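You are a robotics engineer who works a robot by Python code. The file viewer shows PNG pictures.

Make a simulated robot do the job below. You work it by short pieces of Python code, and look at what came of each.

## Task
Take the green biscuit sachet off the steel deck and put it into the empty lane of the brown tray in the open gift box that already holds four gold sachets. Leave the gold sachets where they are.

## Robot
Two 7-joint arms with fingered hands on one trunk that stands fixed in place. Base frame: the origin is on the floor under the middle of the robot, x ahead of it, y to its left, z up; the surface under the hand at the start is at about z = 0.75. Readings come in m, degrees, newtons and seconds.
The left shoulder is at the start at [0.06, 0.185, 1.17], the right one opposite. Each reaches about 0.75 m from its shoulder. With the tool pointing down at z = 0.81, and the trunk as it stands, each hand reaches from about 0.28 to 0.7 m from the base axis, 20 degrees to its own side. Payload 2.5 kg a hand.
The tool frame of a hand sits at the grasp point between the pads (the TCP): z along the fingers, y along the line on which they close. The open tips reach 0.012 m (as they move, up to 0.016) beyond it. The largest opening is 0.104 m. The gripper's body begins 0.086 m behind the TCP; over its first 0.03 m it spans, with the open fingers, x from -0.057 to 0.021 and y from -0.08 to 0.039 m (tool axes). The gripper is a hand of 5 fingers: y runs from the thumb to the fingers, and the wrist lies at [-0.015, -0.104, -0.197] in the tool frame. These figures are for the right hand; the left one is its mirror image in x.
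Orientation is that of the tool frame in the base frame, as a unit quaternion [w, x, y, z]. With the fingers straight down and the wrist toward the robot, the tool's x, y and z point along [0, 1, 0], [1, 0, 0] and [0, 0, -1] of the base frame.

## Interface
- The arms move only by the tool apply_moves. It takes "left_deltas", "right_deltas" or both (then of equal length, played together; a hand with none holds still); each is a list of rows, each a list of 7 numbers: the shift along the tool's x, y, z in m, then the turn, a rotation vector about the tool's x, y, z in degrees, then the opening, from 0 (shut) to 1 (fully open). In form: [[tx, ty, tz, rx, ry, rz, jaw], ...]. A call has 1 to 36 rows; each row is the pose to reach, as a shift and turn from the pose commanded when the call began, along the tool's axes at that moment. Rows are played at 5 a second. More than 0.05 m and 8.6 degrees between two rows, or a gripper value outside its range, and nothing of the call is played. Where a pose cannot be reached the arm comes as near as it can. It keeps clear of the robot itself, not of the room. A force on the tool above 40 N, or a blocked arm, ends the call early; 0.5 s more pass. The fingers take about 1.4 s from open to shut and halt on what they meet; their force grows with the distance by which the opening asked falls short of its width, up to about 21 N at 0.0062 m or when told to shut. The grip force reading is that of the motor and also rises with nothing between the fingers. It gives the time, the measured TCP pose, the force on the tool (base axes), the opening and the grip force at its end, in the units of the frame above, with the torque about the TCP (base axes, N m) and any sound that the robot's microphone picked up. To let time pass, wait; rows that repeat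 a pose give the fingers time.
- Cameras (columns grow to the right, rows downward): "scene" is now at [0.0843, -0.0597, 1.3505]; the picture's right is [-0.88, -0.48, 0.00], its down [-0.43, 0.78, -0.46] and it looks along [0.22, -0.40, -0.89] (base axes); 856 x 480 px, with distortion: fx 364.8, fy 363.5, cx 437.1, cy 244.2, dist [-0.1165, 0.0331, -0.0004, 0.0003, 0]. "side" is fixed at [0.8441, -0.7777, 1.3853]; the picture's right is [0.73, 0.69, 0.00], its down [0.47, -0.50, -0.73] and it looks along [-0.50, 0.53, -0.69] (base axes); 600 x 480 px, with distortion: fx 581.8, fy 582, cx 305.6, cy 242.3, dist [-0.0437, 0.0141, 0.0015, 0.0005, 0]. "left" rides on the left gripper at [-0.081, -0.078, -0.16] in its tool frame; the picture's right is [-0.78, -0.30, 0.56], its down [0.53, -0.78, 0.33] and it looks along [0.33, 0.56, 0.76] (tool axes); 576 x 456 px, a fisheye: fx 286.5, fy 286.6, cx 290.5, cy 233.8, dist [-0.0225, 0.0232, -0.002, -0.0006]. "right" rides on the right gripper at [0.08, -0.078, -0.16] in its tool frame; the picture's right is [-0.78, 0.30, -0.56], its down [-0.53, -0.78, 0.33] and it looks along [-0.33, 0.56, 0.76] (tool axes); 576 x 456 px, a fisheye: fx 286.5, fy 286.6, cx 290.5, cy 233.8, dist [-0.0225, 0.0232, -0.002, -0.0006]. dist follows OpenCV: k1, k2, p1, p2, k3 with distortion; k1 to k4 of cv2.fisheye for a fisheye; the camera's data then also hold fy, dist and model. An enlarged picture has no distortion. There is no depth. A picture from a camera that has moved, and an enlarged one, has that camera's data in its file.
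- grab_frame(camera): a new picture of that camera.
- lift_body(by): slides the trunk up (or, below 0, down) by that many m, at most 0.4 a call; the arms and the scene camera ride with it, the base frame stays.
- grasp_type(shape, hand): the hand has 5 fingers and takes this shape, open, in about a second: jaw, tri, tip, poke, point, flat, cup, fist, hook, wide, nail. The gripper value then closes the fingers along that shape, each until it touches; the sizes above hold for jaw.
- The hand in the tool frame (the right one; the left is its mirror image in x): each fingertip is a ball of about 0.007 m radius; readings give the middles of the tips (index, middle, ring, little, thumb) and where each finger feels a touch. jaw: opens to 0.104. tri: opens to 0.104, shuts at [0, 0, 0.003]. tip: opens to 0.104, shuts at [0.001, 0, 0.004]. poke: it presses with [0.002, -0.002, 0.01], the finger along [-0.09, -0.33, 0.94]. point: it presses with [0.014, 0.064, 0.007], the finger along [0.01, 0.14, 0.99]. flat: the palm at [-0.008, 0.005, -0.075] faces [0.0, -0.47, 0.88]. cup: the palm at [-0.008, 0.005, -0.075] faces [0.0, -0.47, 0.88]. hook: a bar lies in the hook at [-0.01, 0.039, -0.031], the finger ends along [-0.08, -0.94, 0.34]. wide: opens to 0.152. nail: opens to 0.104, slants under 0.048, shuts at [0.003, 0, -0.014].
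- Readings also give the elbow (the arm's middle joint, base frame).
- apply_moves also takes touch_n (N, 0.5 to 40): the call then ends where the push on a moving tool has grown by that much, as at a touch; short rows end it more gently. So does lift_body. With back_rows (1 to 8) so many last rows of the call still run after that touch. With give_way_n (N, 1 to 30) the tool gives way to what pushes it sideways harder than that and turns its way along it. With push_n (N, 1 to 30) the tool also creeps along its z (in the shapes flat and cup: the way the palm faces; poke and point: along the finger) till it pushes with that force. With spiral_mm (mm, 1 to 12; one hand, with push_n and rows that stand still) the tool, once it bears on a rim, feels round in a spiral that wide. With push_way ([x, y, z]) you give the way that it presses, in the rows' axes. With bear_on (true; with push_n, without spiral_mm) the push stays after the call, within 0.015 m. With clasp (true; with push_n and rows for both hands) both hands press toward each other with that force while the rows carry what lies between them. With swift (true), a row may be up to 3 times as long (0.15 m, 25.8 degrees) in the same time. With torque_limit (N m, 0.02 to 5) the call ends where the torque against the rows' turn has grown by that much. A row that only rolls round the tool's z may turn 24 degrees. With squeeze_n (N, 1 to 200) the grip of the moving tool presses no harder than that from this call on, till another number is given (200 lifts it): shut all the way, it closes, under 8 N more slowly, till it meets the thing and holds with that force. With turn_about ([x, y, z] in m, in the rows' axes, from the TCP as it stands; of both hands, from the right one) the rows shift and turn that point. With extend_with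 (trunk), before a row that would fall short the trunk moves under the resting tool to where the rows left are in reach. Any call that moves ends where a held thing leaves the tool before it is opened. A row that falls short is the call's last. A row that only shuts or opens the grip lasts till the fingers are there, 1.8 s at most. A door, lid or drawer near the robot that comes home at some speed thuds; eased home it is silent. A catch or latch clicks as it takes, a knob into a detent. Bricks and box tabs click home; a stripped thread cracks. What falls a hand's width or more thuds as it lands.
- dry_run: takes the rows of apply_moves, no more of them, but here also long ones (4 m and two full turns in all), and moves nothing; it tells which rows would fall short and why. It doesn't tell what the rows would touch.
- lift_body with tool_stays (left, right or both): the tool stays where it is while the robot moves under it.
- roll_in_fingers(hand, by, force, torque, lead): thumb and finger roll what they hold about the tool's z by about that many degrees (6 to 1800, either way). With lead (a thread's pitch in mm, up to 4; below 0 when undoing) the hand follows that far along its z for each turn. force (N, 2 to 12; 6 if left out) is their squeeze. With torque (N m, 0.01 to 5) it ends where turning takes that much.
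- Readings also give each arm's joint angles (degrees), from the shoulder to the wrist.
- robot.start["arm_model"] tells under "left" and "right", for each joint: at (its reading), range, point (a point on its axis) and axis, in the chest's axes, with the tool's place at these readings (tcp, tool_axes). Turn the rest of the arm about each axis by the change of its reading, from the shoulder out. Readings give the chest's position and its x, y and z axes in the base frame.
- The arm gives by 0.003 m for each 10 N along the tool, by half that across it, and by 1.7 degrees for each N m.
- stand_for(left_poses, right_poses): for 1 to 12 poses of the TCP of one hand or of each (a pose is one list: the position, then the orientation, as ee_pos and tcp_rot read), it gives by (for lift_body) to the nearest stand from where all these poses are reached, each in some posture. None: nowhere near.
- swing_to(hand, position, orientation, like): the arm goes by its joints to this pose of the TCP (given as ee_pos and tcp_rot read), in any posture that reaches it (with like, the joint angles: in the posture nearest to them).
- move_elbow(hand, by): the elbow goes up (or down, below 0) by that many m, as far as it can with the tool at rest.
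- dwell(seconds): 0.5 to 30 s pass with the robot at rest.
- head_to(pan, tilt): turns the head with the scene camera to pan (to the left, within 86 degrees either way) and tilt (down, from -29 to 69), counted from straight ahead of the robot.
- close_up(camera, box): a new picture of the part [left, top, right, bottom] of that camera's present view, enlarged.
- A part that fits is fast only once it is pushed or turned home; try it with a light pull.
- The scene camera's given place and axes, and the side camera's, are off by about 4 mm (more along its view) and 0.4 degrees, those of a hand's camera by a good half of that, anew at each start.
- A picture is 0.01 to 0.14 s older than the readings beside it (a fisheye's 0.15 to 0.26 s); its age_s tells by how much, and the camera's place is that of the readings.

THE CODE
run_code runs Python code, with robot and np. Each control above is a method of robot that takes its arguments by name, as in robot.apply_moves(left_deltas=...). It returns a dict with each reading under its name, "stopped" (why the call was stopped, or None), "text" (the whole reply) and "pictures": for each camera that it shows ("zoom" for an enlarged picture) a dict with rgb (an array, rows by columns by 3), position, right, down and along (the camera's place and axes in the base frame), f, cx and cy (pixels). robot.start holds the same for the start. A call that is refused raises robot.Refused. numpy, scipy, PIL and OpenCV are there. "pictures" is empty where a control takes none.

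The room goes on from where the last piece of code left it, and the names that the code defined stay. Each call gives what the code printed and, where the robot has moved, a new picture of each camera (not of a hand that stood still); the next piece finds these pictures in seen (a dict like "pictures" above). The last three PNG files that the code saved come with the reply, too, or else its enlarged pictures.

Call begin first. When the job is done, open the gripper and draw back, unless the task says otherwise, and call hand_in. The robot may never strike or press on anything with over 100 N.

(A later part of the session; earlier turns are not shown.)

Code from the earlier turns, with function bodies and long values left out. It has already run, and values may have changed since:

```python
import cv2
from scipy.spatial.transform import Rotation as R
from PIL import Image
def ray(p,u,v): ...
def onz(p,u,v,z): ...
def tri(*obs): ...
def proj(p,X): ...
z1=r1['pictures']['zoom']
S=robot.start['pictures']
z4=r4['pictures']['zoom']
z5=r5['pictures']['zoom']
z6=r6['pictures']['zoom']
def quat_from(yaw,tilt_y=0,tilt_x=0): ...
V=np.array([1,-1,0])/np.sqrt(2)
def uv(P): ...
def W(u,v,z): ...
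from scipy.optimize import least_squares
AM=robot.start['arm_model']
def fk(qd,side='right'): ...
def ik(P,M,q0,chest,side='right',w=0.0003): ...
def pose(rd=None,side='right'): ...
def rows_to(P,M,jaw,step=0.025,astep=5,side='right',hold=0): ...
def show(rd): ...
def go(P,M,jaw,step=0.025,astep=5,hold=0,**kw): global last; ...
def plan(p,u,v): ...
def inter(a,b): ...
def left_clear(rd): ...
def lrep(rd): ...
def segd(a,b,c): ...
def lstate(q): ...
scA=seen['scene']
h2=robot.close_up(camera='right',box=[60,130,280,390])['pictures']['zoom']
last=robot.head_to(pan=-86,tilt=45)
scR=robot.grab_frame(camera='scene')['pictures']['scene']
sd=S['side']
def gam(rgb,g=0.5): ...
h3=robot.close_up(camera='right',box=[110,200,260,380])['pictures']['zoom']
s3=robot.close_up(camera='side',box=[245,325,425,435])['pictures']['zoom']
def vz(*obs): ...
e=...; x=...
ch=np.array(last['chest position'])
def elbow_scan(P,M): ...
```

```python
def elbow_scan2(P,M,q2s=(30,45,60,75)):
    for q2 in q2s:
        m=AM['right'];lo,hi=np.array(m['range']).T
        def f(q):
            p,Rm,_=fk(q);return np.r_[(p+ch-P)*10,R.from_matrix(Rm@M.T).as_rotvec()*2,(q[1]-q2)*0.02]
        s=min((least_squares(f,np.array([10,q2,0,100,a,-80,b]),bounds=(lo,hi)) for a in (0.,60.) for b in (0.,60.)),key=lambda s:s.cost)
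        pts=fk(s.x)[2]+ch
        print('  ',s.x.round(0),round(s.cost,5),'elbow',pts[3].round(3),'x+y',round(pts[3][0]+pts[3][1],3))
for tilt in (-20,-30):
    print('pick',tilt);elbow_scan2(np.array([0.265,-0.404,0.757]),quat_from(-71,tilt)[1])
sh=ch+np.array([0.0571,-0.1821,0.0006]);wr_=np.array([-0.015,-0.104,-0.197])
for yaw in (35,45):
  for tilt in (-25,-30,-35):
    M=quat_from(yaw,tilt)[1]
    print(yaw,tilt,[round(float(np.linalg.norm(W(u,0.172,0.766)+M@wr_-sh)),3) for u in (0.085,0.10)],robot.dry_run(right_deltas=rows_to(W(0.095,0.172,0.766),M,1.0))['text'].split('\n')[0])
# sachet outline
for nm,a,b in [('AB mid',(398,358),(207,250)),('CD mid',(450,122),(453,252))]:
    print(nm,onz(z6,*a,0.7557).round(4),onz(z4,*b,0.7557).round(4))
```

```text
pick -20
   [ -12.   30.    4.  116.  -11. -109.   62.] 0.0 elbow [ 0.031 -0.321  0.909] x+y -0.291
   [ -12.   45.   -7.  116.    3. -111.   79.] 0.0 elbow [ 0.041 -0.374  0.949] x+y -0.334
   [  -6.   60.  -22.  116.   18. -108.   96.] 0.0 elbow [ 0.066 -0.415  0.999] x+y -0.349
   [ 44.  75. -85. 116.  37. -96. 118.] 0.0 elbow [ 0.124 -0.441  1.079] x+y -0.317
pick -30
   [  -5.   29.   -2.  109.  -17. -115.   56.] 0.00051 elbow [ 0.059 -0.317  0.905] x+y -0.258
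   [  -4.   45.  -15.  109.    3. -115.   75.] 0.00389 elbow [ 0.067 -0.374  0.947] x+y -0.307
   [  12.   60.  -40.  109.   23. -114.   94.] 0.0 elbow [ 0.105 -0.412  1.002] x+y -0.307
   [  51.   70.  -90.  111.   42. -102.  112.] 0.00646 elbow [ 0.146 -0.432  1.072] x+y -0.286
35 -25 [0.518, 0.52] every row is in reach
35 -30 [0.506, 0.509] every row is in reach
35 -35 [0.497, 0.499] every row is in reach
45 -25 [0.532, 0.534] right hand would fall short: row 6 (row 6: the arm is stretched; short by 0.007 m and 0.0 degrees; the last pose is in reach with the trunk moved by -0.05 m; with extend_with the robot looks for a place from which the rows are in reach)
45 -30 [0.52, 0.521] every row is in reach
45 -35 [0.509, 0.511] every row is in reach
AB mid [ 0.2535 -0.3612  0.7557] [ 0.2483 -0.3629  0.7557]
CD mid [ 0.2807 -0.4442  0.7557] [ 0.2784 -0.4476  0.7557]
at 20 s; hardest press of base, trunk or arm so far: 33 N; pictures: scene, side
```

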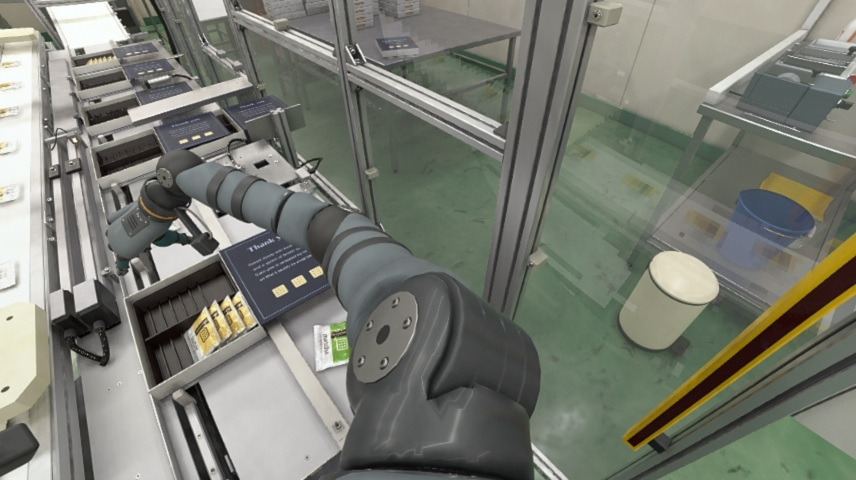

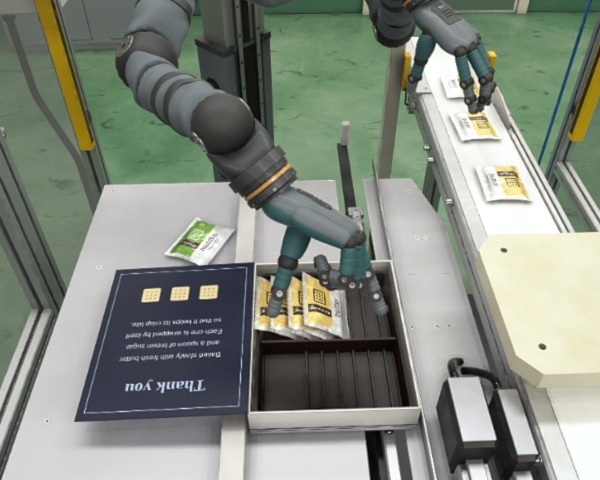

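```python
last=robot.head_to(pan=-52,tilt=60)
def safe(rd):
    e=rd['right_elbow'];lean='leant' in rd['text']
    print('  left q',rd['left_joint angles'],'clear',left_clear(rd),'right elbow x+y',round(e[0]+e[1],3),'LEAN' if lean else '')
    return rd['stopped'] is None and not lean and left_clear(rd)>0.069 and e[0]+e[1]>-0.40
SC=np.array([0.2652,-0.404,0.0])
way=[([0.54,-0.455,0.89],28,-27),([0.47,-0.445,0.88],5,-18),([0.40,-0.43,0.87],-20,-10),([0.33,-0.415,0.86],-46,-5),([0.2652,-0.404,0.84],-71,-4)]
for P,yaw,tilt in way:
    M=quat_from(yaw,tilt)[1]
    t=robot.dry_run(right_deltas=rows_to(P,M,1.0,0.02,4))['text'].split('\n')[0]
    if 'every row' not in t: print(P,t);break
    if not safe(go(P,M,1.0,0.02,4)): break
```

```text
t 23.1 stopped None pos [ 0.5394 -0.4555  0.8912] uv [0.067  0.1398 0.8912] z-axis [ 0.214 -0.403 -0.89 ] y-axis [ 0.882  0.471 -0.001]
 F [0.7, 0.0, 0.8] gap 0.104 grip 0.0 q [33.7, 58.6, -17.8, 78.3, 58.2, -57.8, -38.0] elbow [0.1558, -0.4107, 1.0311] chest [0.0031, -0.0026, 1.1405]
  | right_moment: [-0.01, -0.04, 0.01]
  | right_fingertips: [[-0.0004, 0.0586, 0.0016], [-0.0094, -0.0029, -0.0468], [-0.0244, -0.0076, -0.0546], [-0.0356, -0.0074, -0.0616], [-0.001, -0.0607, 0.0013]]
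  | right joints allow a turn about the tool's z of: [160.0, -50.0]
  | hardest press of base, trunk or arm so far: 33 N
  | stops so far: 5
  left q [35.0, -9.3, -40.7, 111.3, -11.2, -108.8, 36.0] clear 0.0739 right elbow x+y -0.255 
t 25.6 stopped None pos [ 0.4715 -0.4452  0.8801] uv [0.0262 0.0845 0.8801] z-axis [ 0.029 -0.302 -0.953] y-axis [0.996 0.089 0.002]
 F [0.3, -0.6, -0.1] gap 0.104 grip 0.1 q [14.5, 66.1, -8.1, 97.0, 48.6, -63.6, 1.7] elbow [0.1058, -0.4329, 1.0358] chest [0.0035, -0.0021, 1.1392]
  | right_moment: [-0.04, 0.0, 0.03]
  | right_fingertips: [[-0.0004, 0.0586, 0.0016], [-0.0094, -0.0029, -0.0468], [-0.0244, -0.0076, -0.0546], [-0.0356, -0.0074, -0.0616], [-0.001, -0.0607, 0.0013]]
  | right joints allow a turn about the tool's z of: [160.0, -90.0]
  | hardest press of base, trunk or arm so far: 33 N
  | stops so far: 5
  left q [35.0, -9.3, -40.7, 111.2, -11.1, -108.8, 36.0] clear 0.0733 right elbow x+y -0.327 
t 27.5 stopped None pos [ 0.398  -0.4262  0.8678] uv [-0.0123  0.0191  0.8678] z-axis [-0.058 -0.161 -0.985] y-axis [ 0.936 -0.352  0.003]
 F [0.5, -0.7, -0.4] gap 0.104 grip 0.0 q [-11.2, 67.3, 11.0, 115.3, 38.4, -75.0, 38.4] elbow [0.0594, -0.4347, 1.0348] chest [0.0041, -0.0027, 1.1392]
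  | right_moment: [0.07, -0.02, 0.01]
  | right_fingertips: [[-0.0004, 0.0586, 0.0016], [-0.0094, -0.0029, -0.0468], [-0.0244, -0.0076, -0.0546], [-0.0356, -0.0074, -0.0616], [-0.001, -0.0607, 0.0013]]
  | right joints allow a turn about the tool's z of: [60.0, -190.0]
  | hardest press of base, trunk or arm so far: 33 N
  | stops so far: 5
  left q [35.1, -9.4, -40.6, 111.1, -11.1, -108.9, 36.0] clear 0.0738 right elbow x+y -0.375 
t 29.4 stopped None pos [ 0.332  -0.4165  0.8609] uv [-0.0521 -0.0344  0.8609] z-axis [-0.063 -0.062 -0.996] y-axis [ 0.697 -0.717  0.001]
 F [-0.4, -0.5, 0.3] gap 0.104 grip 0.1 q [-23.2, 56.9, 22.2, 129.0, 27.0, -92.8, 60.6] elbow [0.0221, -0.4168, 1.0023] chest [0.0038, -0.0026, 1.1396]
  | right_moment: [0.01, -0.01, -0.04]
  | right_fingertips: [[-0.0004, 0.0586, 0.0016], [-0.0094, -0.0029, -0.0468], [-0.0244, -0.0076, -0.0546], [-0.0356, -0.0074, -0.0616], [-0.001, -0.0607, 0.0013]]
  | right joints allow a turn about the tool's z of: [30.0, -210.0]
  | hardest press of base, trunk or arm so far: 33 N
  | stops so far: 5
  left q [35.1, -9.4, -40.6, 111.0, -11.1, -108.8, 36.0] clear 0.0738 right elbow x+y -0.395 
t 31.3 stopped None pos [ 0.2647 -0.403   0.843 ] uv [-0.0902 -0.0916  0.843 ] z-axis [-0.068 -0.028 -0.997] y-axis [ 0.332 -0.943  0.004]
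 F [-1.3, 0.1, 0.4] gap 0.104 grip 0.0 q [-27.7, 48.0, 20.2, 137.8, 15.0, -110.1, 80.6] elbow [-0.0031, -0.3895, 0.9749] chest [0.0036, -0.0024, 1.1395]
  | right_moment: [-0.02, -0.02, 0.0]
  | right_fingertips: [[-0.0004, 0.0586, 0.0016], [-0.0094, -0.0029, -0.0468], [-0.0244, -0.0076, -0.0546], [-0.0356, -0.0074, -0.0616], [-0.001, -0.0607, 0.0013]]
  | right joints allow a turn about the tool's z of: [10.0, -260.0]
  | hardest press of base, trunk or arm so far: 33 N
  | stops so far: 5
  left q [35.1, -9.4, -40.6, 110.9, -11.1, -108.7, 36.0] clear 0.0737 right elbow x+y -0.393
at 31 s; hardest press of base, trunk or arm so far: 33 N; pictures: scene, right, side
```

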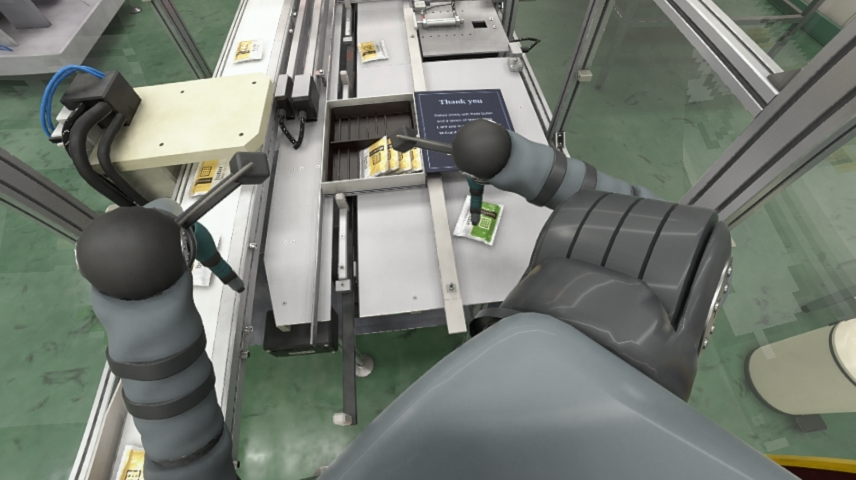

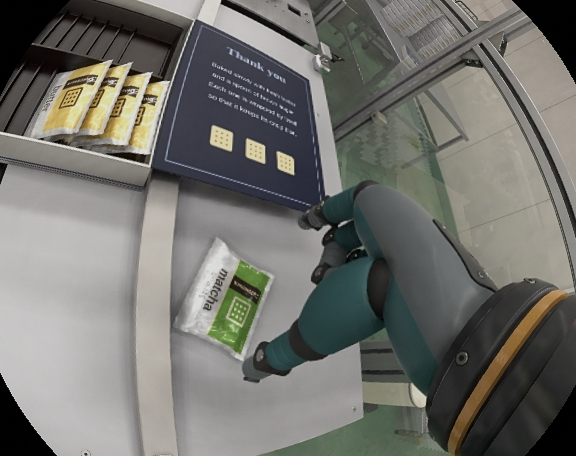

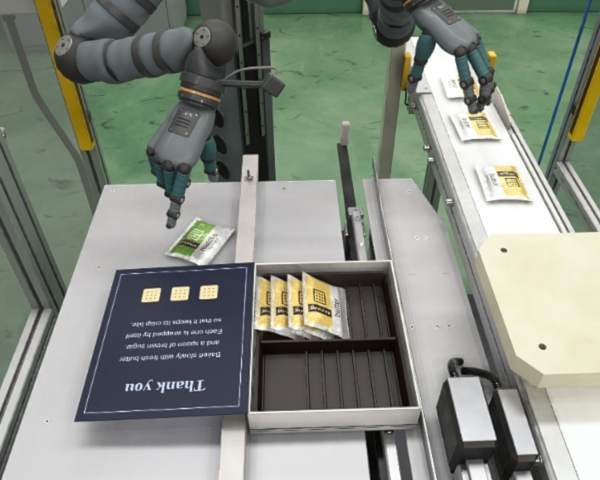

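```python
g1=robot.close_up(camera='right',box=[160,225,300,370])['pictures']['zoom']
M=quat_from(-71,-14)[1];P=[0.2652,-0.404,0.787]
print(robot.dry_run(right_deltas=rows_to(P,M,1.0,0.01,2))['text'])
safe(go(P,M,1.0,0.01,2,hold=2))
g2=robot.close_up(camera='right',box=[180,180,390,390])['pictures']['zoom']
g3=robot.close_up(camera='side',box=[140,185,260,285])['pictures']['zoom']
```

```text
every row is in reach
right fingertips at the last pose, as now bent (base frame): [[0.283, -0.461, 0.783], [0.267, -0.402, 0.833], [0.252, -0.403, 0.844], [0.244, -0.405, 0.854], [0.245, -0.349, 0.783]]
t 33.6 stopped None pos [ 0.2661 -0.4056  0.7857] uv [-0.091  -0.0887  0.7857] z-axis [-0.231 -0.074 -0.97 ] y-axis [ 0.322 -0.947 -0.004]
 F [0.6, 0.0, 0.0] gap 0.104 grip 0.1 q [-18.0, 48.2, 2.0, 125.0, 8.3, -110.4, 81.2] elbow [0.0226, -0.3893, 0.9611] chest [0.0038, -0.0023, 1.1395]
  | right_mean force: [0.51, -0.1, -0.1]
  | right_moment: [0.02, -0.03, 0.03]
  | right_fingertips: [[-0.0004, 0.0586, 0.0016], [-0.0094, -0.0029, -0.0468], [-0.0244, -0.0076, -0.0546], [-0.0356, -0.0074, -0.0616], [-0.001, -0.0607, 0.0013]]
  | right joints allow a turn about the tool's z of: [10.0, -160.0]
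  | hardest press of base, trunk or arm so far: 33 N
  | stops so far: 5
  left q [35.1, -9.4, -40.6, 111.0, -11.1, -108.8, 36.0] clear 0.0736 right elbow x+y -0.367
at 34 s; hardest press of base, trunk or arm so far: 33 N; pictures: scene, right, side, 090_zoom.png, 093_zoom.png, 094_zoom.png
```

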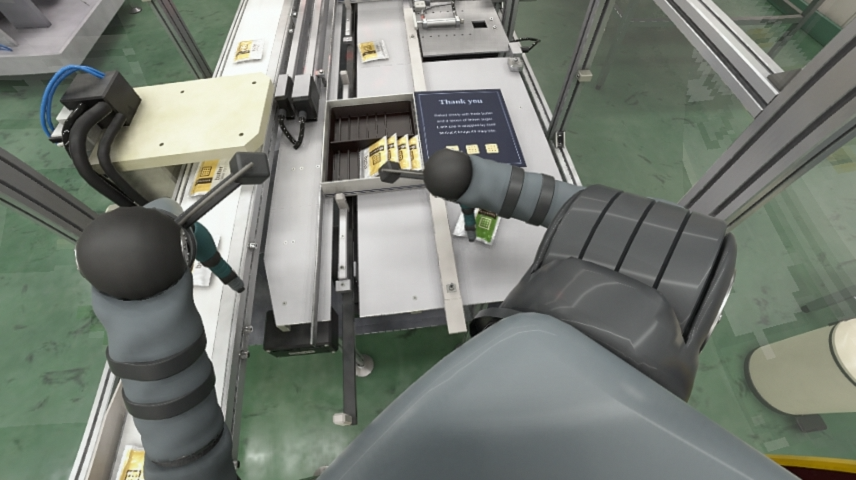

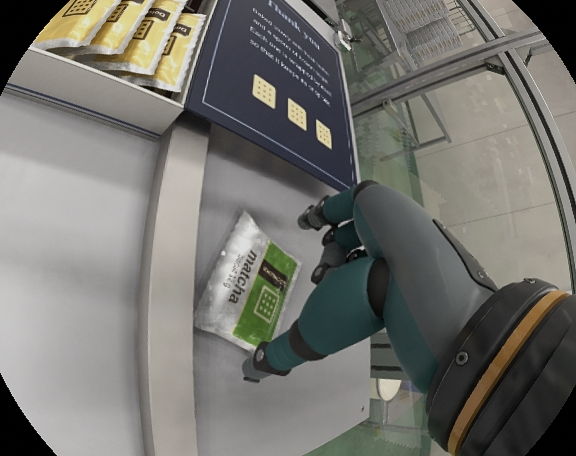

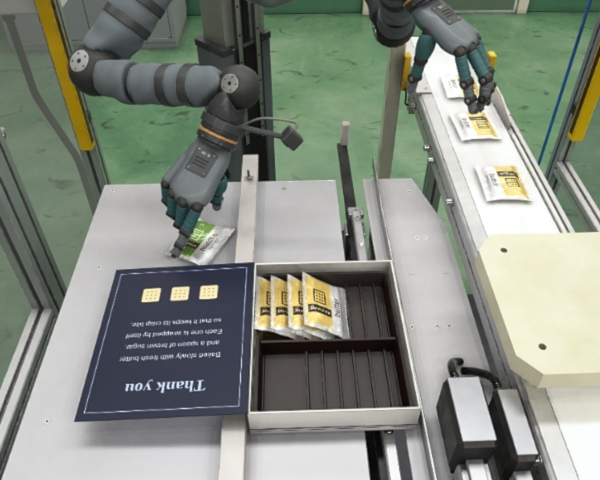

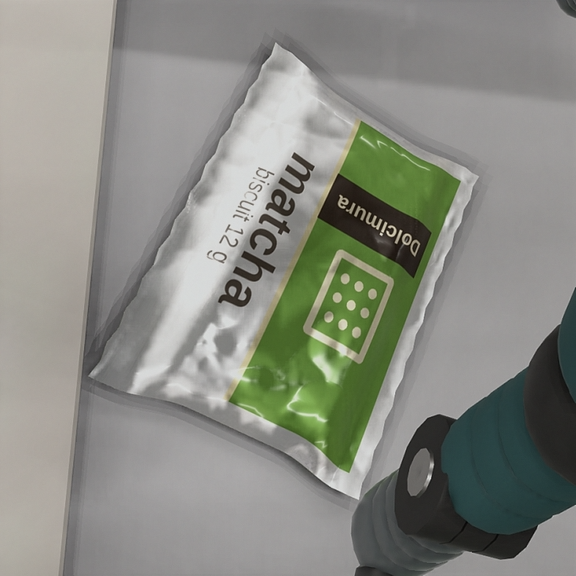

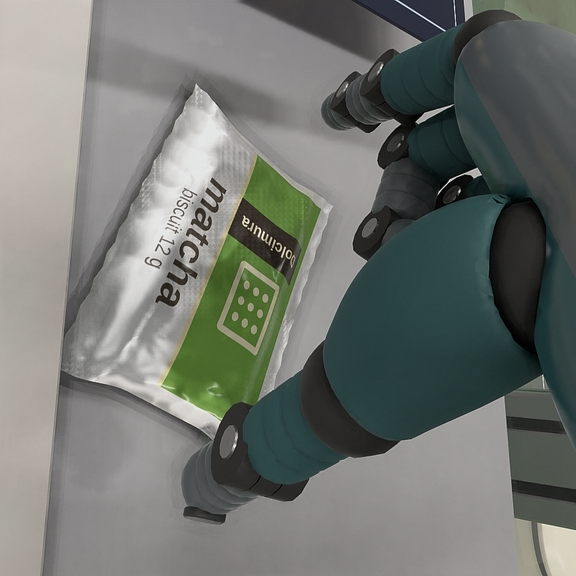

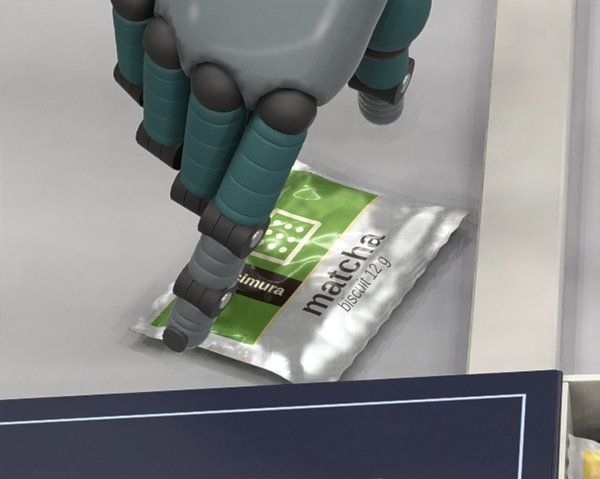

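```python
Z=0.7557
c1=np.array([onz(g1,*p,Z) for p in [(359,499),(88,376),(479,176),(275,42)]]);print(c1.round(4),c1.mean(0).round(4))
c2=np.array([onz(g2,*p,Z) for p in [(60,369),(333,206),(196,82)]]);print(c2.round(4),((c2[0]+c2[1])/2).round(4))
print(tri((g1,88,376),(g2,60,369),(g3,468,212)),tri((g1,479,176),(g2,333,206),(g3,129,329)),tri((g1,275,42),(g2,196,82)))
print('mid edges',onz(g1,222,425,Z).round(4),onz(g1,368,117,Z).round(4))
print('yaw',np.degrees(np.arctan2(*((c1[2]+c1[3]-c1[0]-c1[1])[[1,0]]))))
p,M=pose();tips=np.array(last['right_fingertips'])
print('tips',(p+M@tips[0]).round(4),(p+M@tips[4]).round(4))
print('tips in pic',proj(g2,[p+M@tips[0],p+M@tips[4]]),proj(g3,[p+M@tips[0],p+M@tips[4]]))
```

```text
[[ 0.2135 -0.372   0.7557]
 [ 0.2837 -0.347   0.7557]
 [ 0.2452 -0.4608  0.7557]
 [ 0.3153 -0.4358  0.7557]] [ 0.2644 -0.4039  0.7557]
[[ 0.2816 -0.3478  0.7557]
 [ 0.2456 -0.4608  0.7557]
 [ 0.3161 -0.4361  0.7557]] [ 0.2636 -0.4043  0.7557]
(array([ 0.2829, -0.3473,  0.7564]), [0.001, 0.0009, 0.0003]) (array([ 0.2455, -0.4605,  0.7561]), [0.0002, 0.0004, 0.0002]) (array([ 0.3156, -0.4366,  0.7548]), [0.0004, 0.0004])
mid edges [ 0.2531 -0.3603  0.7557] [ 0.2822 -0.4437  0.7557]
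yaw -70.37707261656219
tips [ 0.2842 -0.4613  0.784 ] [ 0.2454 -0.3485  0.7849]
tips in pic [[342.77823648 105.05463857]
 [212.80085098 479.96563488]] [[188.14928572 326.54198303]
 [384.73076147  99.31823355]]
at 34 s; hardest press of base, trunk or arm so far: 33 N; pictures: none, as the robot has not moved
```

```python
Mg=quat_from(-70.4,-19)[1];G=np.array([0.2648,-0.4046,0])
print(robot.dry_run(right_deltas=rows_to(G+[0,0,0.772],Mg,1.0,0.006,2))['text'].split('\n')[0])
ok=safe(go(G+[0,0,0.772],Mg,1.0,0.006,2,hold=2))
if ok: safe(go(G+[0,0,0.754],Mg,1.0,0.0015,2,touch_n=1.5))
g2=robot.close_up(camera='right',box=[180,180,390,400])['pictures']['zoom']
g3=robot.close_up(camera='side',box=[140,185,260,285])['pictures']['zoom']
```

```text
every row is in reach
t 34.7 stopped None pos [ 0.2642 -0.4047  0.772 ] uv [-0.0917 -0.0907  0.772 ] z-axis [-0.308 -0.115 -0.944] y-axis [ 0.336 -0.942  0.005]
 F [-0.1, -0.5, 0.0] gap 0.104 grip 0.0 q [-13.3, 47.6, -4.9, 120.6, 5.7, -112.5, 79.8] elbow [0.0373, -0.3815, 0.9585] chest [0.0039, -0.0023, 1.1395]
  | right_mean force: [0.0, 0.07, 0.4]
  | right_moment: [0.04, 0.01, -0.04]
  | right_fingertips: [[-0.0004, 0.0586, 0.0016], [-0.0094, -0.0029, -0.0468], [-0.0244, -0.0076, -0.0546], [-0.0356, -0.0074, -0.0616], [-0.001, -0.0607, 0.0013]]
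  | right joints allow a turn about the tool's z of: [0.0, -150.0]
  | hardest press of base, trunk or arm so far: 33 N
  | stops so far: 5
  left q [35.1, -9.4, -40.6, 111.0, -11.1, -108.8, 36.0] clear 0.0735 right elbow x+y -0.344 
t 37.4 stopped stopped in row 11 (right hand): the force on the tool changed by as much as was asked; the commanded pose now lies on the row's line, as far along as the tool got pos [ 0.266  -0.4043  0.759 ] uv [-0.0902 -0.0897  0.759 ] z-axis [-0.304 -0.107 -0.947] y-axis [ 0.335 -0.942 -0.002]
 F [-0.1, 0.0, 1.1] gap 0.104 grip 0.1 q [-13.3, 47.4, -6.5, 118.3, 5.5, -109.7, 81.2] elbow [0.0343, -0.3814, 0.9568] chest [0.0038, -0.0022, 1.1397]
  | right_moment: [0.0, -0.02, -0.01]
  | right_fingertips: [[-0.0004, 0.0586, 0.0016], [-0.0094, -0.0029, -0.0468], [-0.0244, -0.0076, -0.0546], [-0.0356, -0.0074, -0.0616], [0.0, -0.0597, 0.0011]]
  | right_touch: [[0.0023, 0.0586, 0.0085], -, -, -, [0.0021, -0.0606, 0.0079]]
  | right joints allow a turn about the tool's z of: [10.0, -140.0]
  | hardest press of base, trunk or arm so far: 33 N
  | stops so far: 5
  | stopped in row 11 (right hand): the force on the tool changed by as much as was asked; the commanded pose now lies on the row's line, as far along as the tool got
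  left q [35.1, -9.4, -40.6, 111.0, -11.1, -108.7, 36.0] clear 0.0735 right elbow x+y -0.347
at 37 s; hardest press of base, trunk or arm so far: 33 N; pictures: scene, right, side, 099_zoom.png, 100_zoom.png
```

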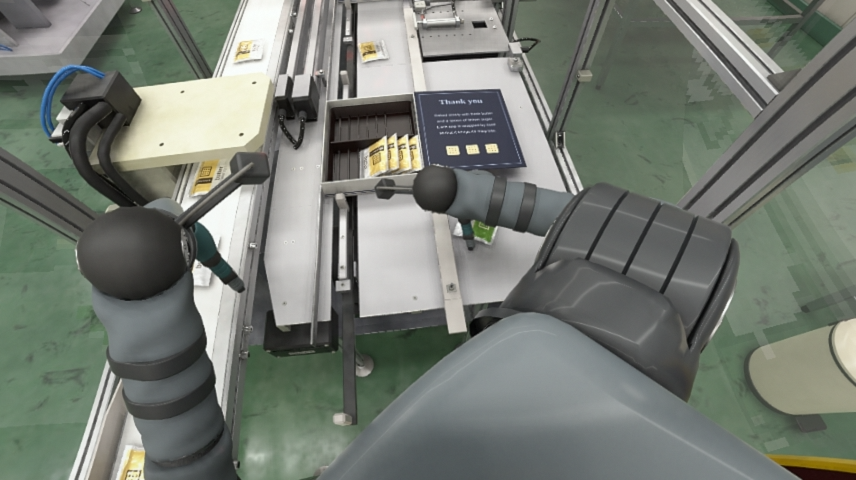

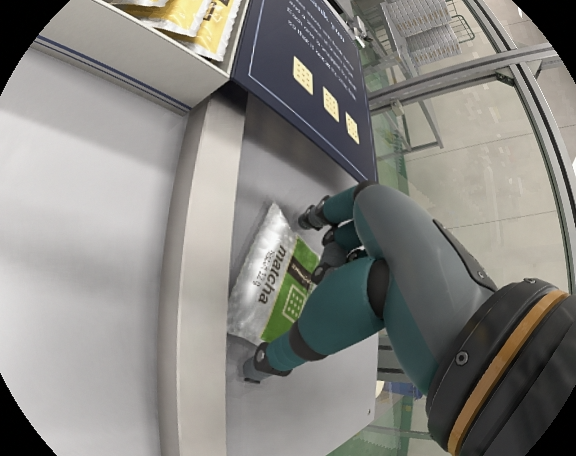

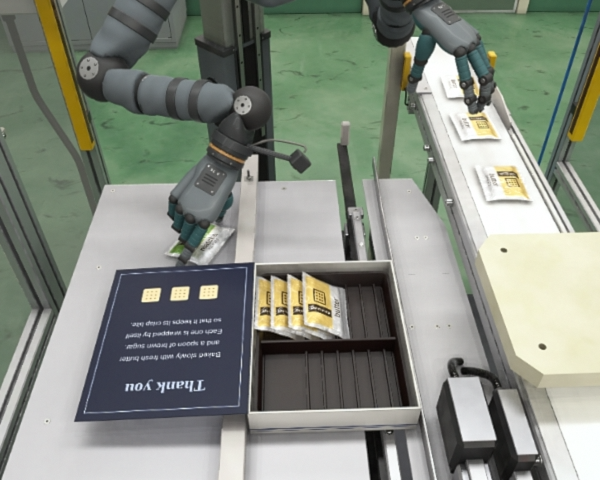

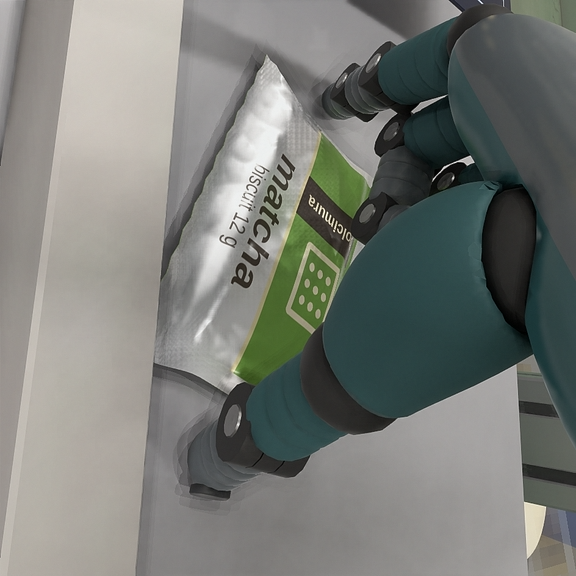

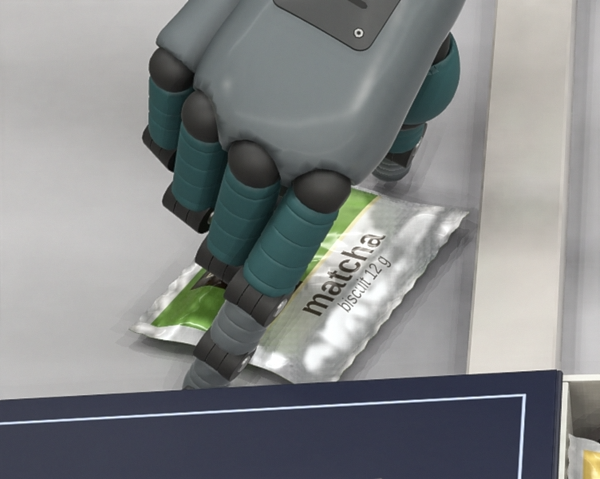

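```python
p,M=pose();d=M.T@np.array([0,0,0.0012])
rows=[list(map(float,np.r_[d,0,0,0,j])) for j in (1.0,0.95,0.9,0.85,0.8,0.7,0.6,0.6,0.6)]
last=robot.apply_moves(right_deltas=rows,squeeze_n=4);show(last);safe(last)
g2=robot.close_up(camera='right',box=[180,180,390,400])['pictures']['zoom']
g3=robot.close_up(camera='side',box=[140,185,260,285])['pictures']['zoom']
```

```text
t 39.4 stopped None pos [ 0.2651 -0.4044  0.7592] uv [-0.0909 -0.0903  0.7592] z-axis [-0.302 -0.108 -0.947] y-axis [ 0.334 -0.943  0.001]
 F [0.1, -0.4, 2.6] gap 0.0937 grip 3.8 q [-13.5, 47.5, -6.3, 118.7, 5.6, -110.0, 81.2] elbow [0.0348, -0.3835, 0.9571] chest [0.0029, -0.0021, 1.1408]
  | right_mean force: [-0.14, 0.11, 2.4]
  | right_moment: [-0.04, -0.02, 0.01]
  | right_fingertips: [[-0.0003, 0.0512, 0.0049], [-0.0092, -0.0029, -0.0551], [-0.0251, -0.0072, -0.0622], [-0.0353, -0.0064, -0.067], [0.0001, -0.0517, 0.0035]]
  | right_touch: [[0.0018, 0.0498, 0.0076], -, -, -, [0.0013, -0.0503, 0.0068]]
  | right joints allow a turn about the tool's z of: [10.0, -140.0]
  | hardest press of base, trunk or arm so far: 33 N
  | stops so far: 5
  left q [35.1, -9.4, -40.6, 110.9, -11.1, -108.7, 36.0] clear 0.0737 right elbow x+y -0.349
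at 39 s; hardest press of base, trunk or arm so far: 33 N; pictures: scene, right, side, 103_zoom.png, 104_zoom.png
```

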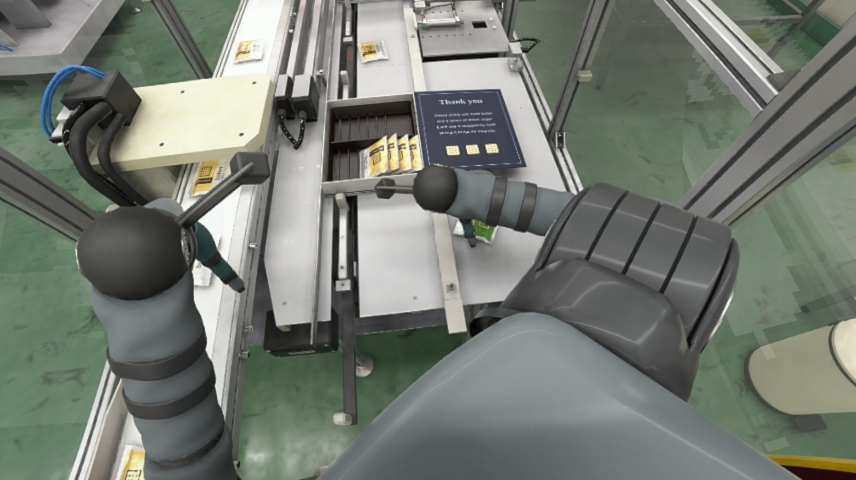

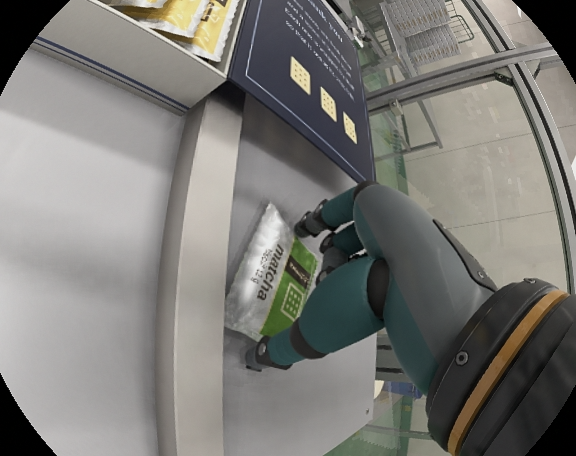

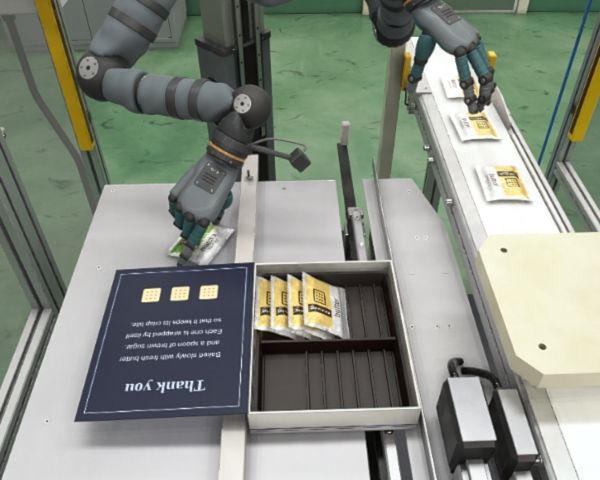

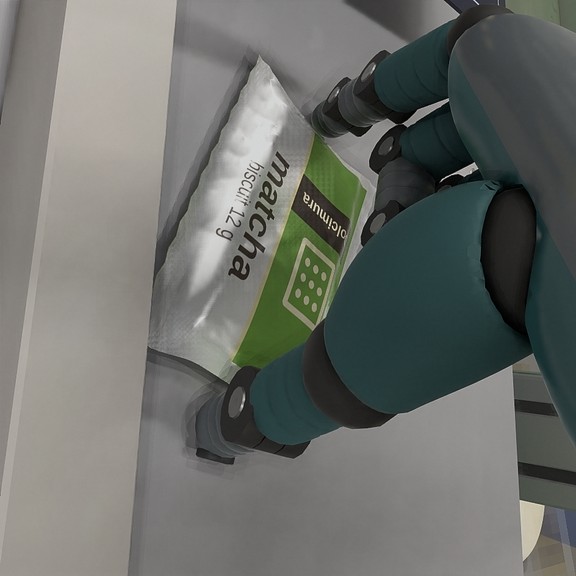

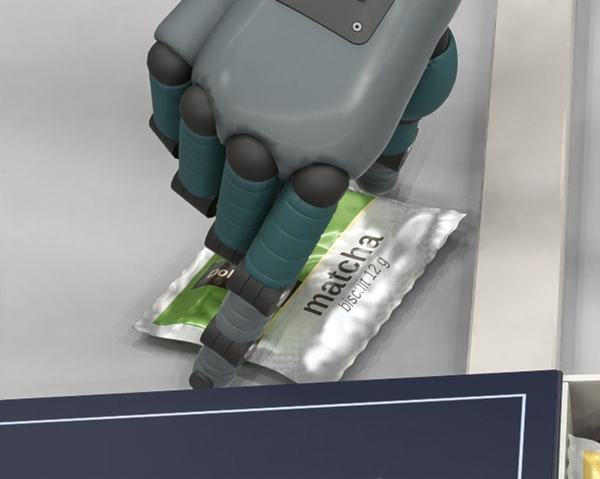

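```python
p,M=pose()
safe(go(p+[0,0,0.014],M,0.6,0.002,2,hold=2))
g2=robot.close_up(camera='right',box=[180,180,390,400])['pictures']['zoom']
g3=robot.close_up(camera='side',box=[140,185,260,285])['pictures']['zoom']
```

```text
t 41.6 stopped stopped in row 9 (right hand): the held thing left the tool; the commanded pose is now the measured one pos [ 0.2642 -0.4047  0.7729] uv [-0.0917 -0.0907  0.7729] z-axis [-0.304 -0.107 -0.947] y-axis [ 0.335 -0.942 -0.002]
 F [-0.6, -0.3, -0.2] gap 0.0795 grip 0.1 q [-13.7, 48.3, -4.5, 120.7, 6.8, -111.9, 80.4] elbow [0.0372, -0.387, 0.9585] chest [0.0031, -0.0024, 1.1408]
  | right_moment: [0.02, 0.01, -0.04]
  | right_fingertips: [[0.0001, 0.0431, 0.0047], [-0.0087, -0.0047, -0.0472], [-0.0245, -0.0064, -0.0565], [-0.037, -0.0077, -0.0617], [0.0005, -0.0428, 0.0026]]
  | right joints allow a turn about the tool's z of: [0.0, -150.0]
  | hardest press of base, trunk or arm so far: 33 N
  | stops so far: 5
  | stopped in row 9 (right hand): the held thing left the tool; the commanded pose is now the measured one
  left q [35.1, -9.4, -40.6, 111.0, -11.1, -108.7, 36.0] clear 0.0739 right elbow x+y -0.35
at 42 s; hardest press of base, trunk or arm so far: 33 N; pictures: scene, right, side, 107_zoom.png, 108_zoom.png
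```

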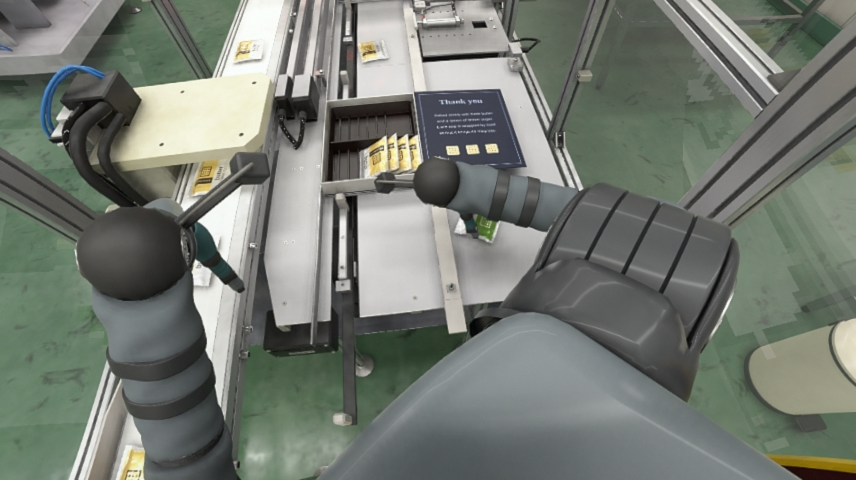

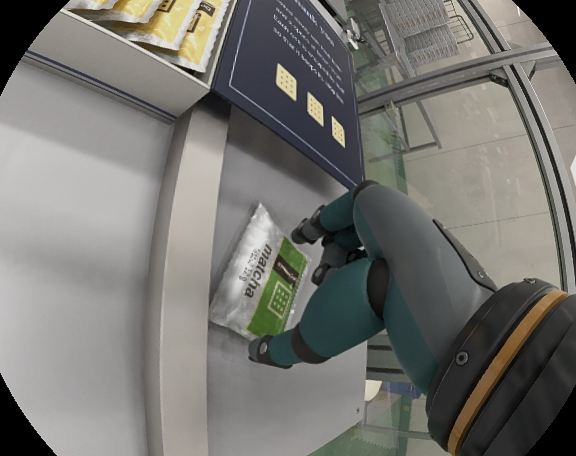

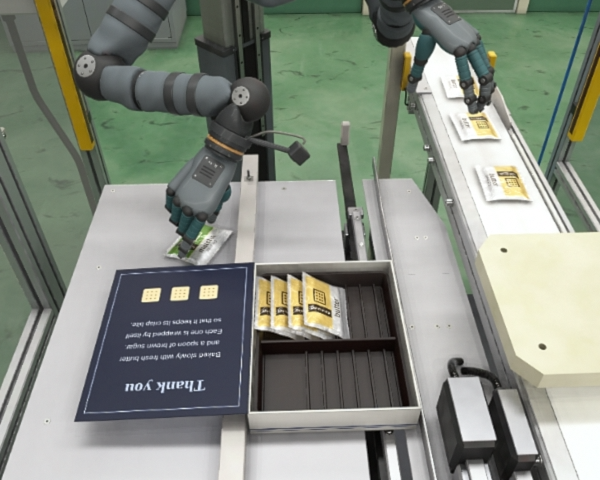

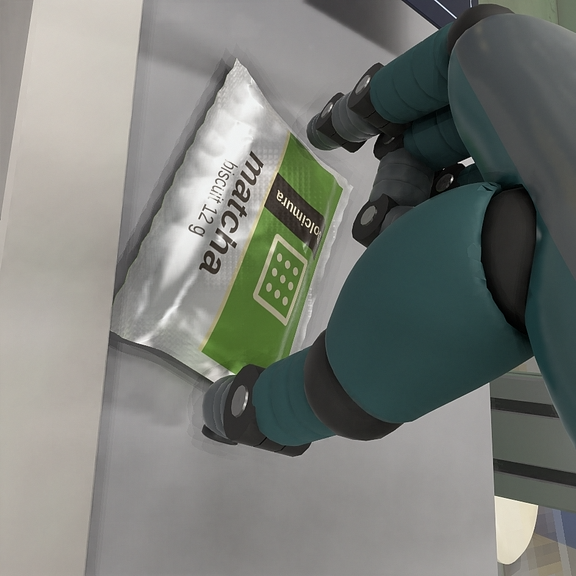

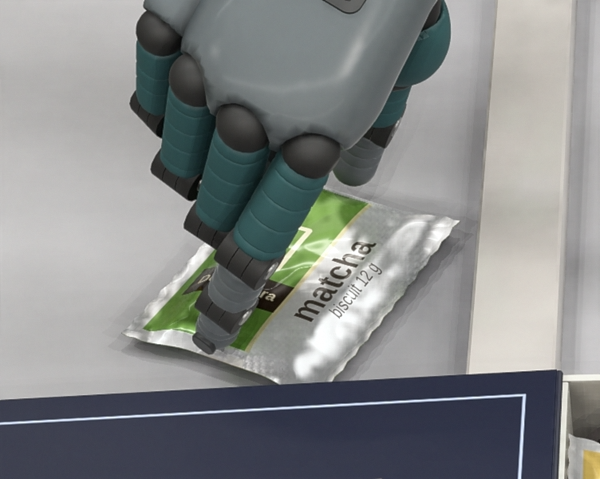

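```python
p,M=pose()
def ontool(pic,u,v,x):
    o,d=ray(pic,u,v);o=M.T@(o-p);d=M.T@d;return (o+d*(x-o[0])/d[0]).round(4)
for nm,pts in {'open':[(340,78),(376,58),(233,420)],'0.0937':[(334,90),(371,68),(237,402)],'0.0795':[(327,107),(364,87),(239,399)]}.items():
    print(nm,'index DIP,PIP; thumb IP',[ontool(g2,*q,0.008) for q in pts])
c=np.array([onz(g2,*q,Z) for q in [(109,332),(351,186),(237,58)]]);print(c.round(4),((c[0]+c[1])/2).round(4))
a=robot.close_up(camera='right',box=[270,190,350,270])
b=robot.close_up(camera='right',box=[225,305,305,385])
```

```text
open index DIP,PIP; thumb IP [array([ 0.008 ,  0.0579, -0.0088]), array([ 0.008 ,  0.0559, -0.0283]), array([ 0.008 , -0.053 , -0.0168])]
0.0937 index DIP,PIP; thumb IP [array([ 0.008 ,  0.0531, -0.0076]), array([ 0.008 ,  0.0523, -0.0272]), array([ 0.008 , -0.0489, -0.0158])]
0.0795 index DIP,PIP; thumb IP [array([ 0.008,  0.046, -0.007]), array([ 0.008 ,  0.0446, -0.0268]), array([ 0.008 , -0.0482, -0.0162])]
[[ 0.2814 -0.353   0.7557]
 [ 0.2453 -0.4636  0.7557]
 [ 0.3146 -0.4401  0.7557]] [ 0.2634 -0.4083  0.7557]
at 42 s; hardest press of base, trunk or arm so far: 33 N; pictures: 110_zoom.png, 111_zoom.png
```

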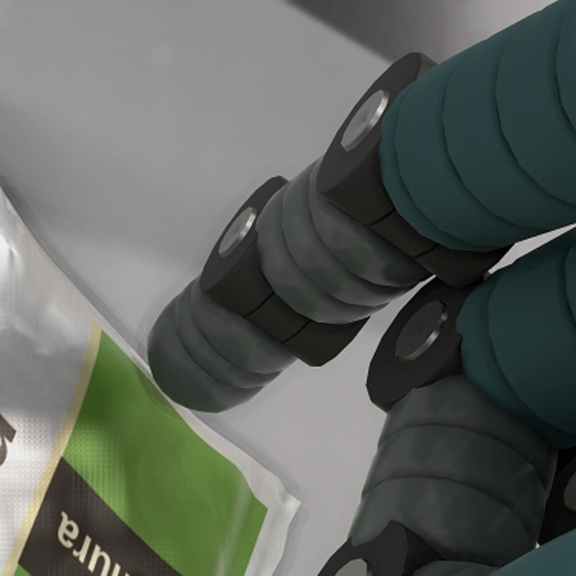

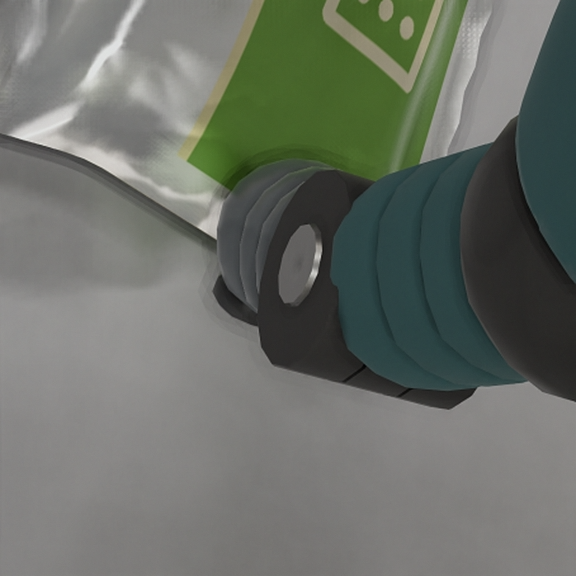

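```python
p,M=pose()
safe(go(p+[0,0,0.003],M,1.0,0.003,2,hold=3))
g2=robot.close_up(camera='right',box=[180,180,390,400])['pictures']['zoom']
```

```text
t 43.0 stopped None pos [ 0.2649 -0.4054  0.7749] uv [-0.0917 -0.0897  0.7749] z-axis [-0.302 -0.106 -0.947] y-axis [ 0.335 -0.942 -0.001]
 F [-0.2, -0.8, 0.1] gap 0.0944 grip 0.0 q [-13.4, 48.5, -4.3, 121.0, 7.1, -112.4, 80.1] elbow [0.0378, -0.3837, 0.9612] chest [0.0032, -0.0024, 1.1408]
  | right_mean force: [-0.17, 0.13, 0.27]
  | right_moment: [0.02, 0.0, -0.02]
  | right_fingertips: [[0.0004, 0.0552, 0.0036], [-0.0087, -0.0047, -0.0472], [-0.0249, -0.0073, -0.0552], [-0.037, -0.0077, -0.0617], [-0.0001, -0.0599, 0.0016]]
  | right joints allow a turn about the tool's z of: [0.0, -150.0]
  | hardest press of base, trunk or arm so far: 33 N
  | stops so far: 5
  left q [35.1, -9.4, -40.6, 111.0, -11.1, -108.7, 36.0] clear 0.0739 right elbow x+y -0.346
at 43 s; hardest press of base, trunk or arm so far: 33 N; pictures: scene, right, side, 113_zoom.png
```

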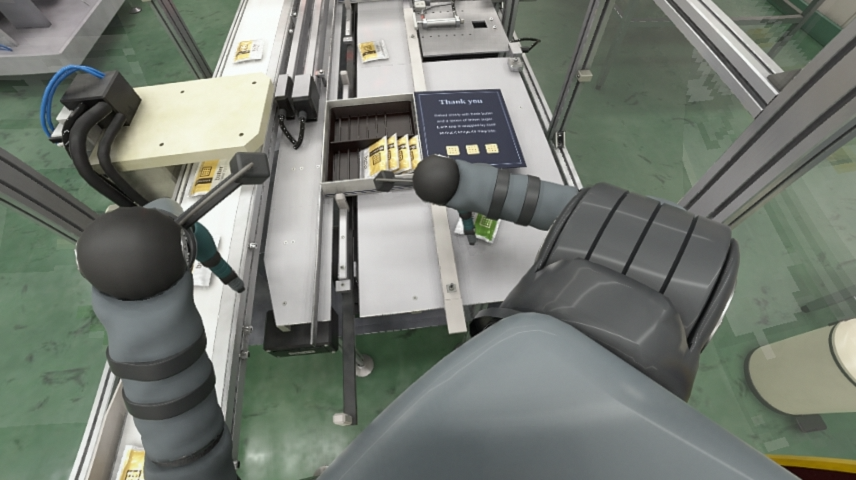

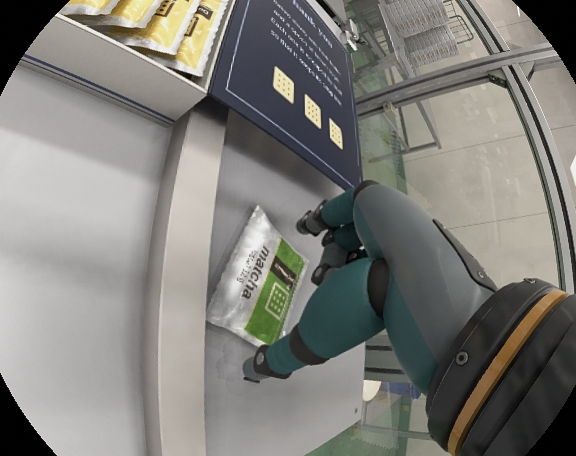

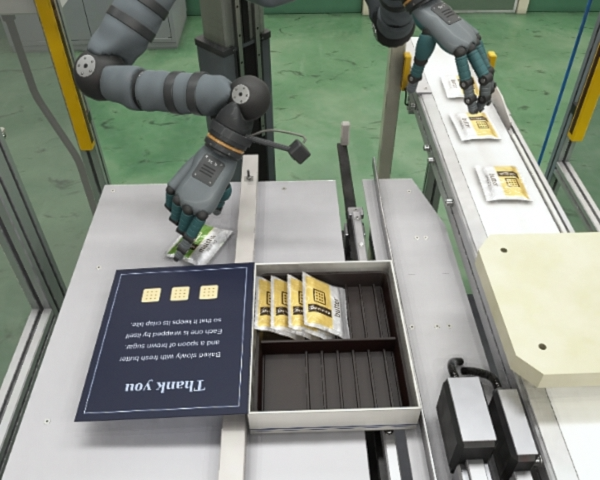

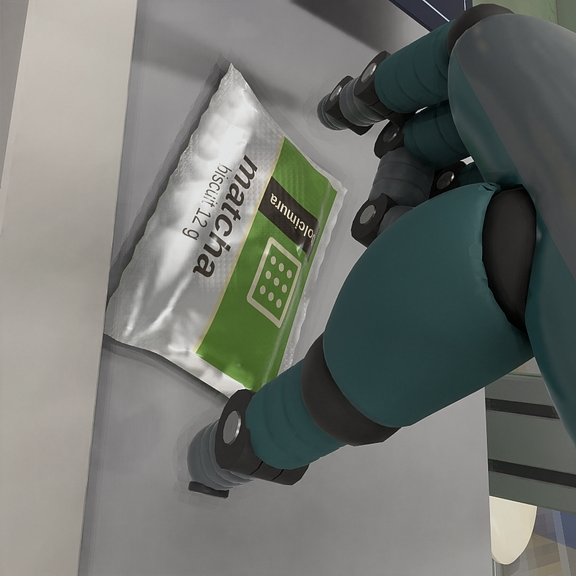

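```python
last=robot.apply_moves(right_deltas=[[0,0,0,0,0,0,1.0]]*4);show(last)
c=np.array([onz(g2,*q,Z) for q in [(105,333),(346,189),(231,62)]]);print(c.round(4),((c[0]+c[1])/2).round(4))
print('yaw',np.degrees(np.arctan2(*((c[2]-c[0])[[1,0]]))))
```

```text
t 45.9 stopped None pos [ 0.2649 -0.4054  0.7749] uv [-0.0917 -0.0897  0.7749] z-axis [-0.302 -0.106 -0.947] y-axis [ 0.335 -0.942 -0.001]
 F [0.0, -0.2, 0.1] gap 0.0944 grip 0.1 q [-13.4, 48.5, -4.3, 121.0, 7.1, -112.4, 80.1] elbow [0.0378, -0.3837, 0.9612] chest [0.0032, -0.0024, 1.1408]
  | right_mean force: [0.1, -0.26, 0.03]
  | right_moment: [-0.02, 0.0, 0.0]
  | right_fingertips: [[0.0004, 0.0552, 0.0036], [-0.0087, -0.0047, -0.0472], [-0.0249, -0.0073, -0.0552], [-0.037, -0.0077, -0.0617], [-0.0001, -0.0599, 0.0016]]
  | right joints allow a turn about the tool's z of: [0.0, -150.0]
  | hardest press of base, trunk or arm so far: 33 N
  | stops so far: 5
[[ 0.2802 -0.3538  0.7557]
 [ 0.2437 -0.4642  0.7557]
 [ 0.3136 -0.4404  0.7557]] [ 0.2619 -0.409   0.7557]
yaw -68.87251665319214
at 46 s; hardest press of base, trunk or arm so far: 33 N; pictures: scene, side
```

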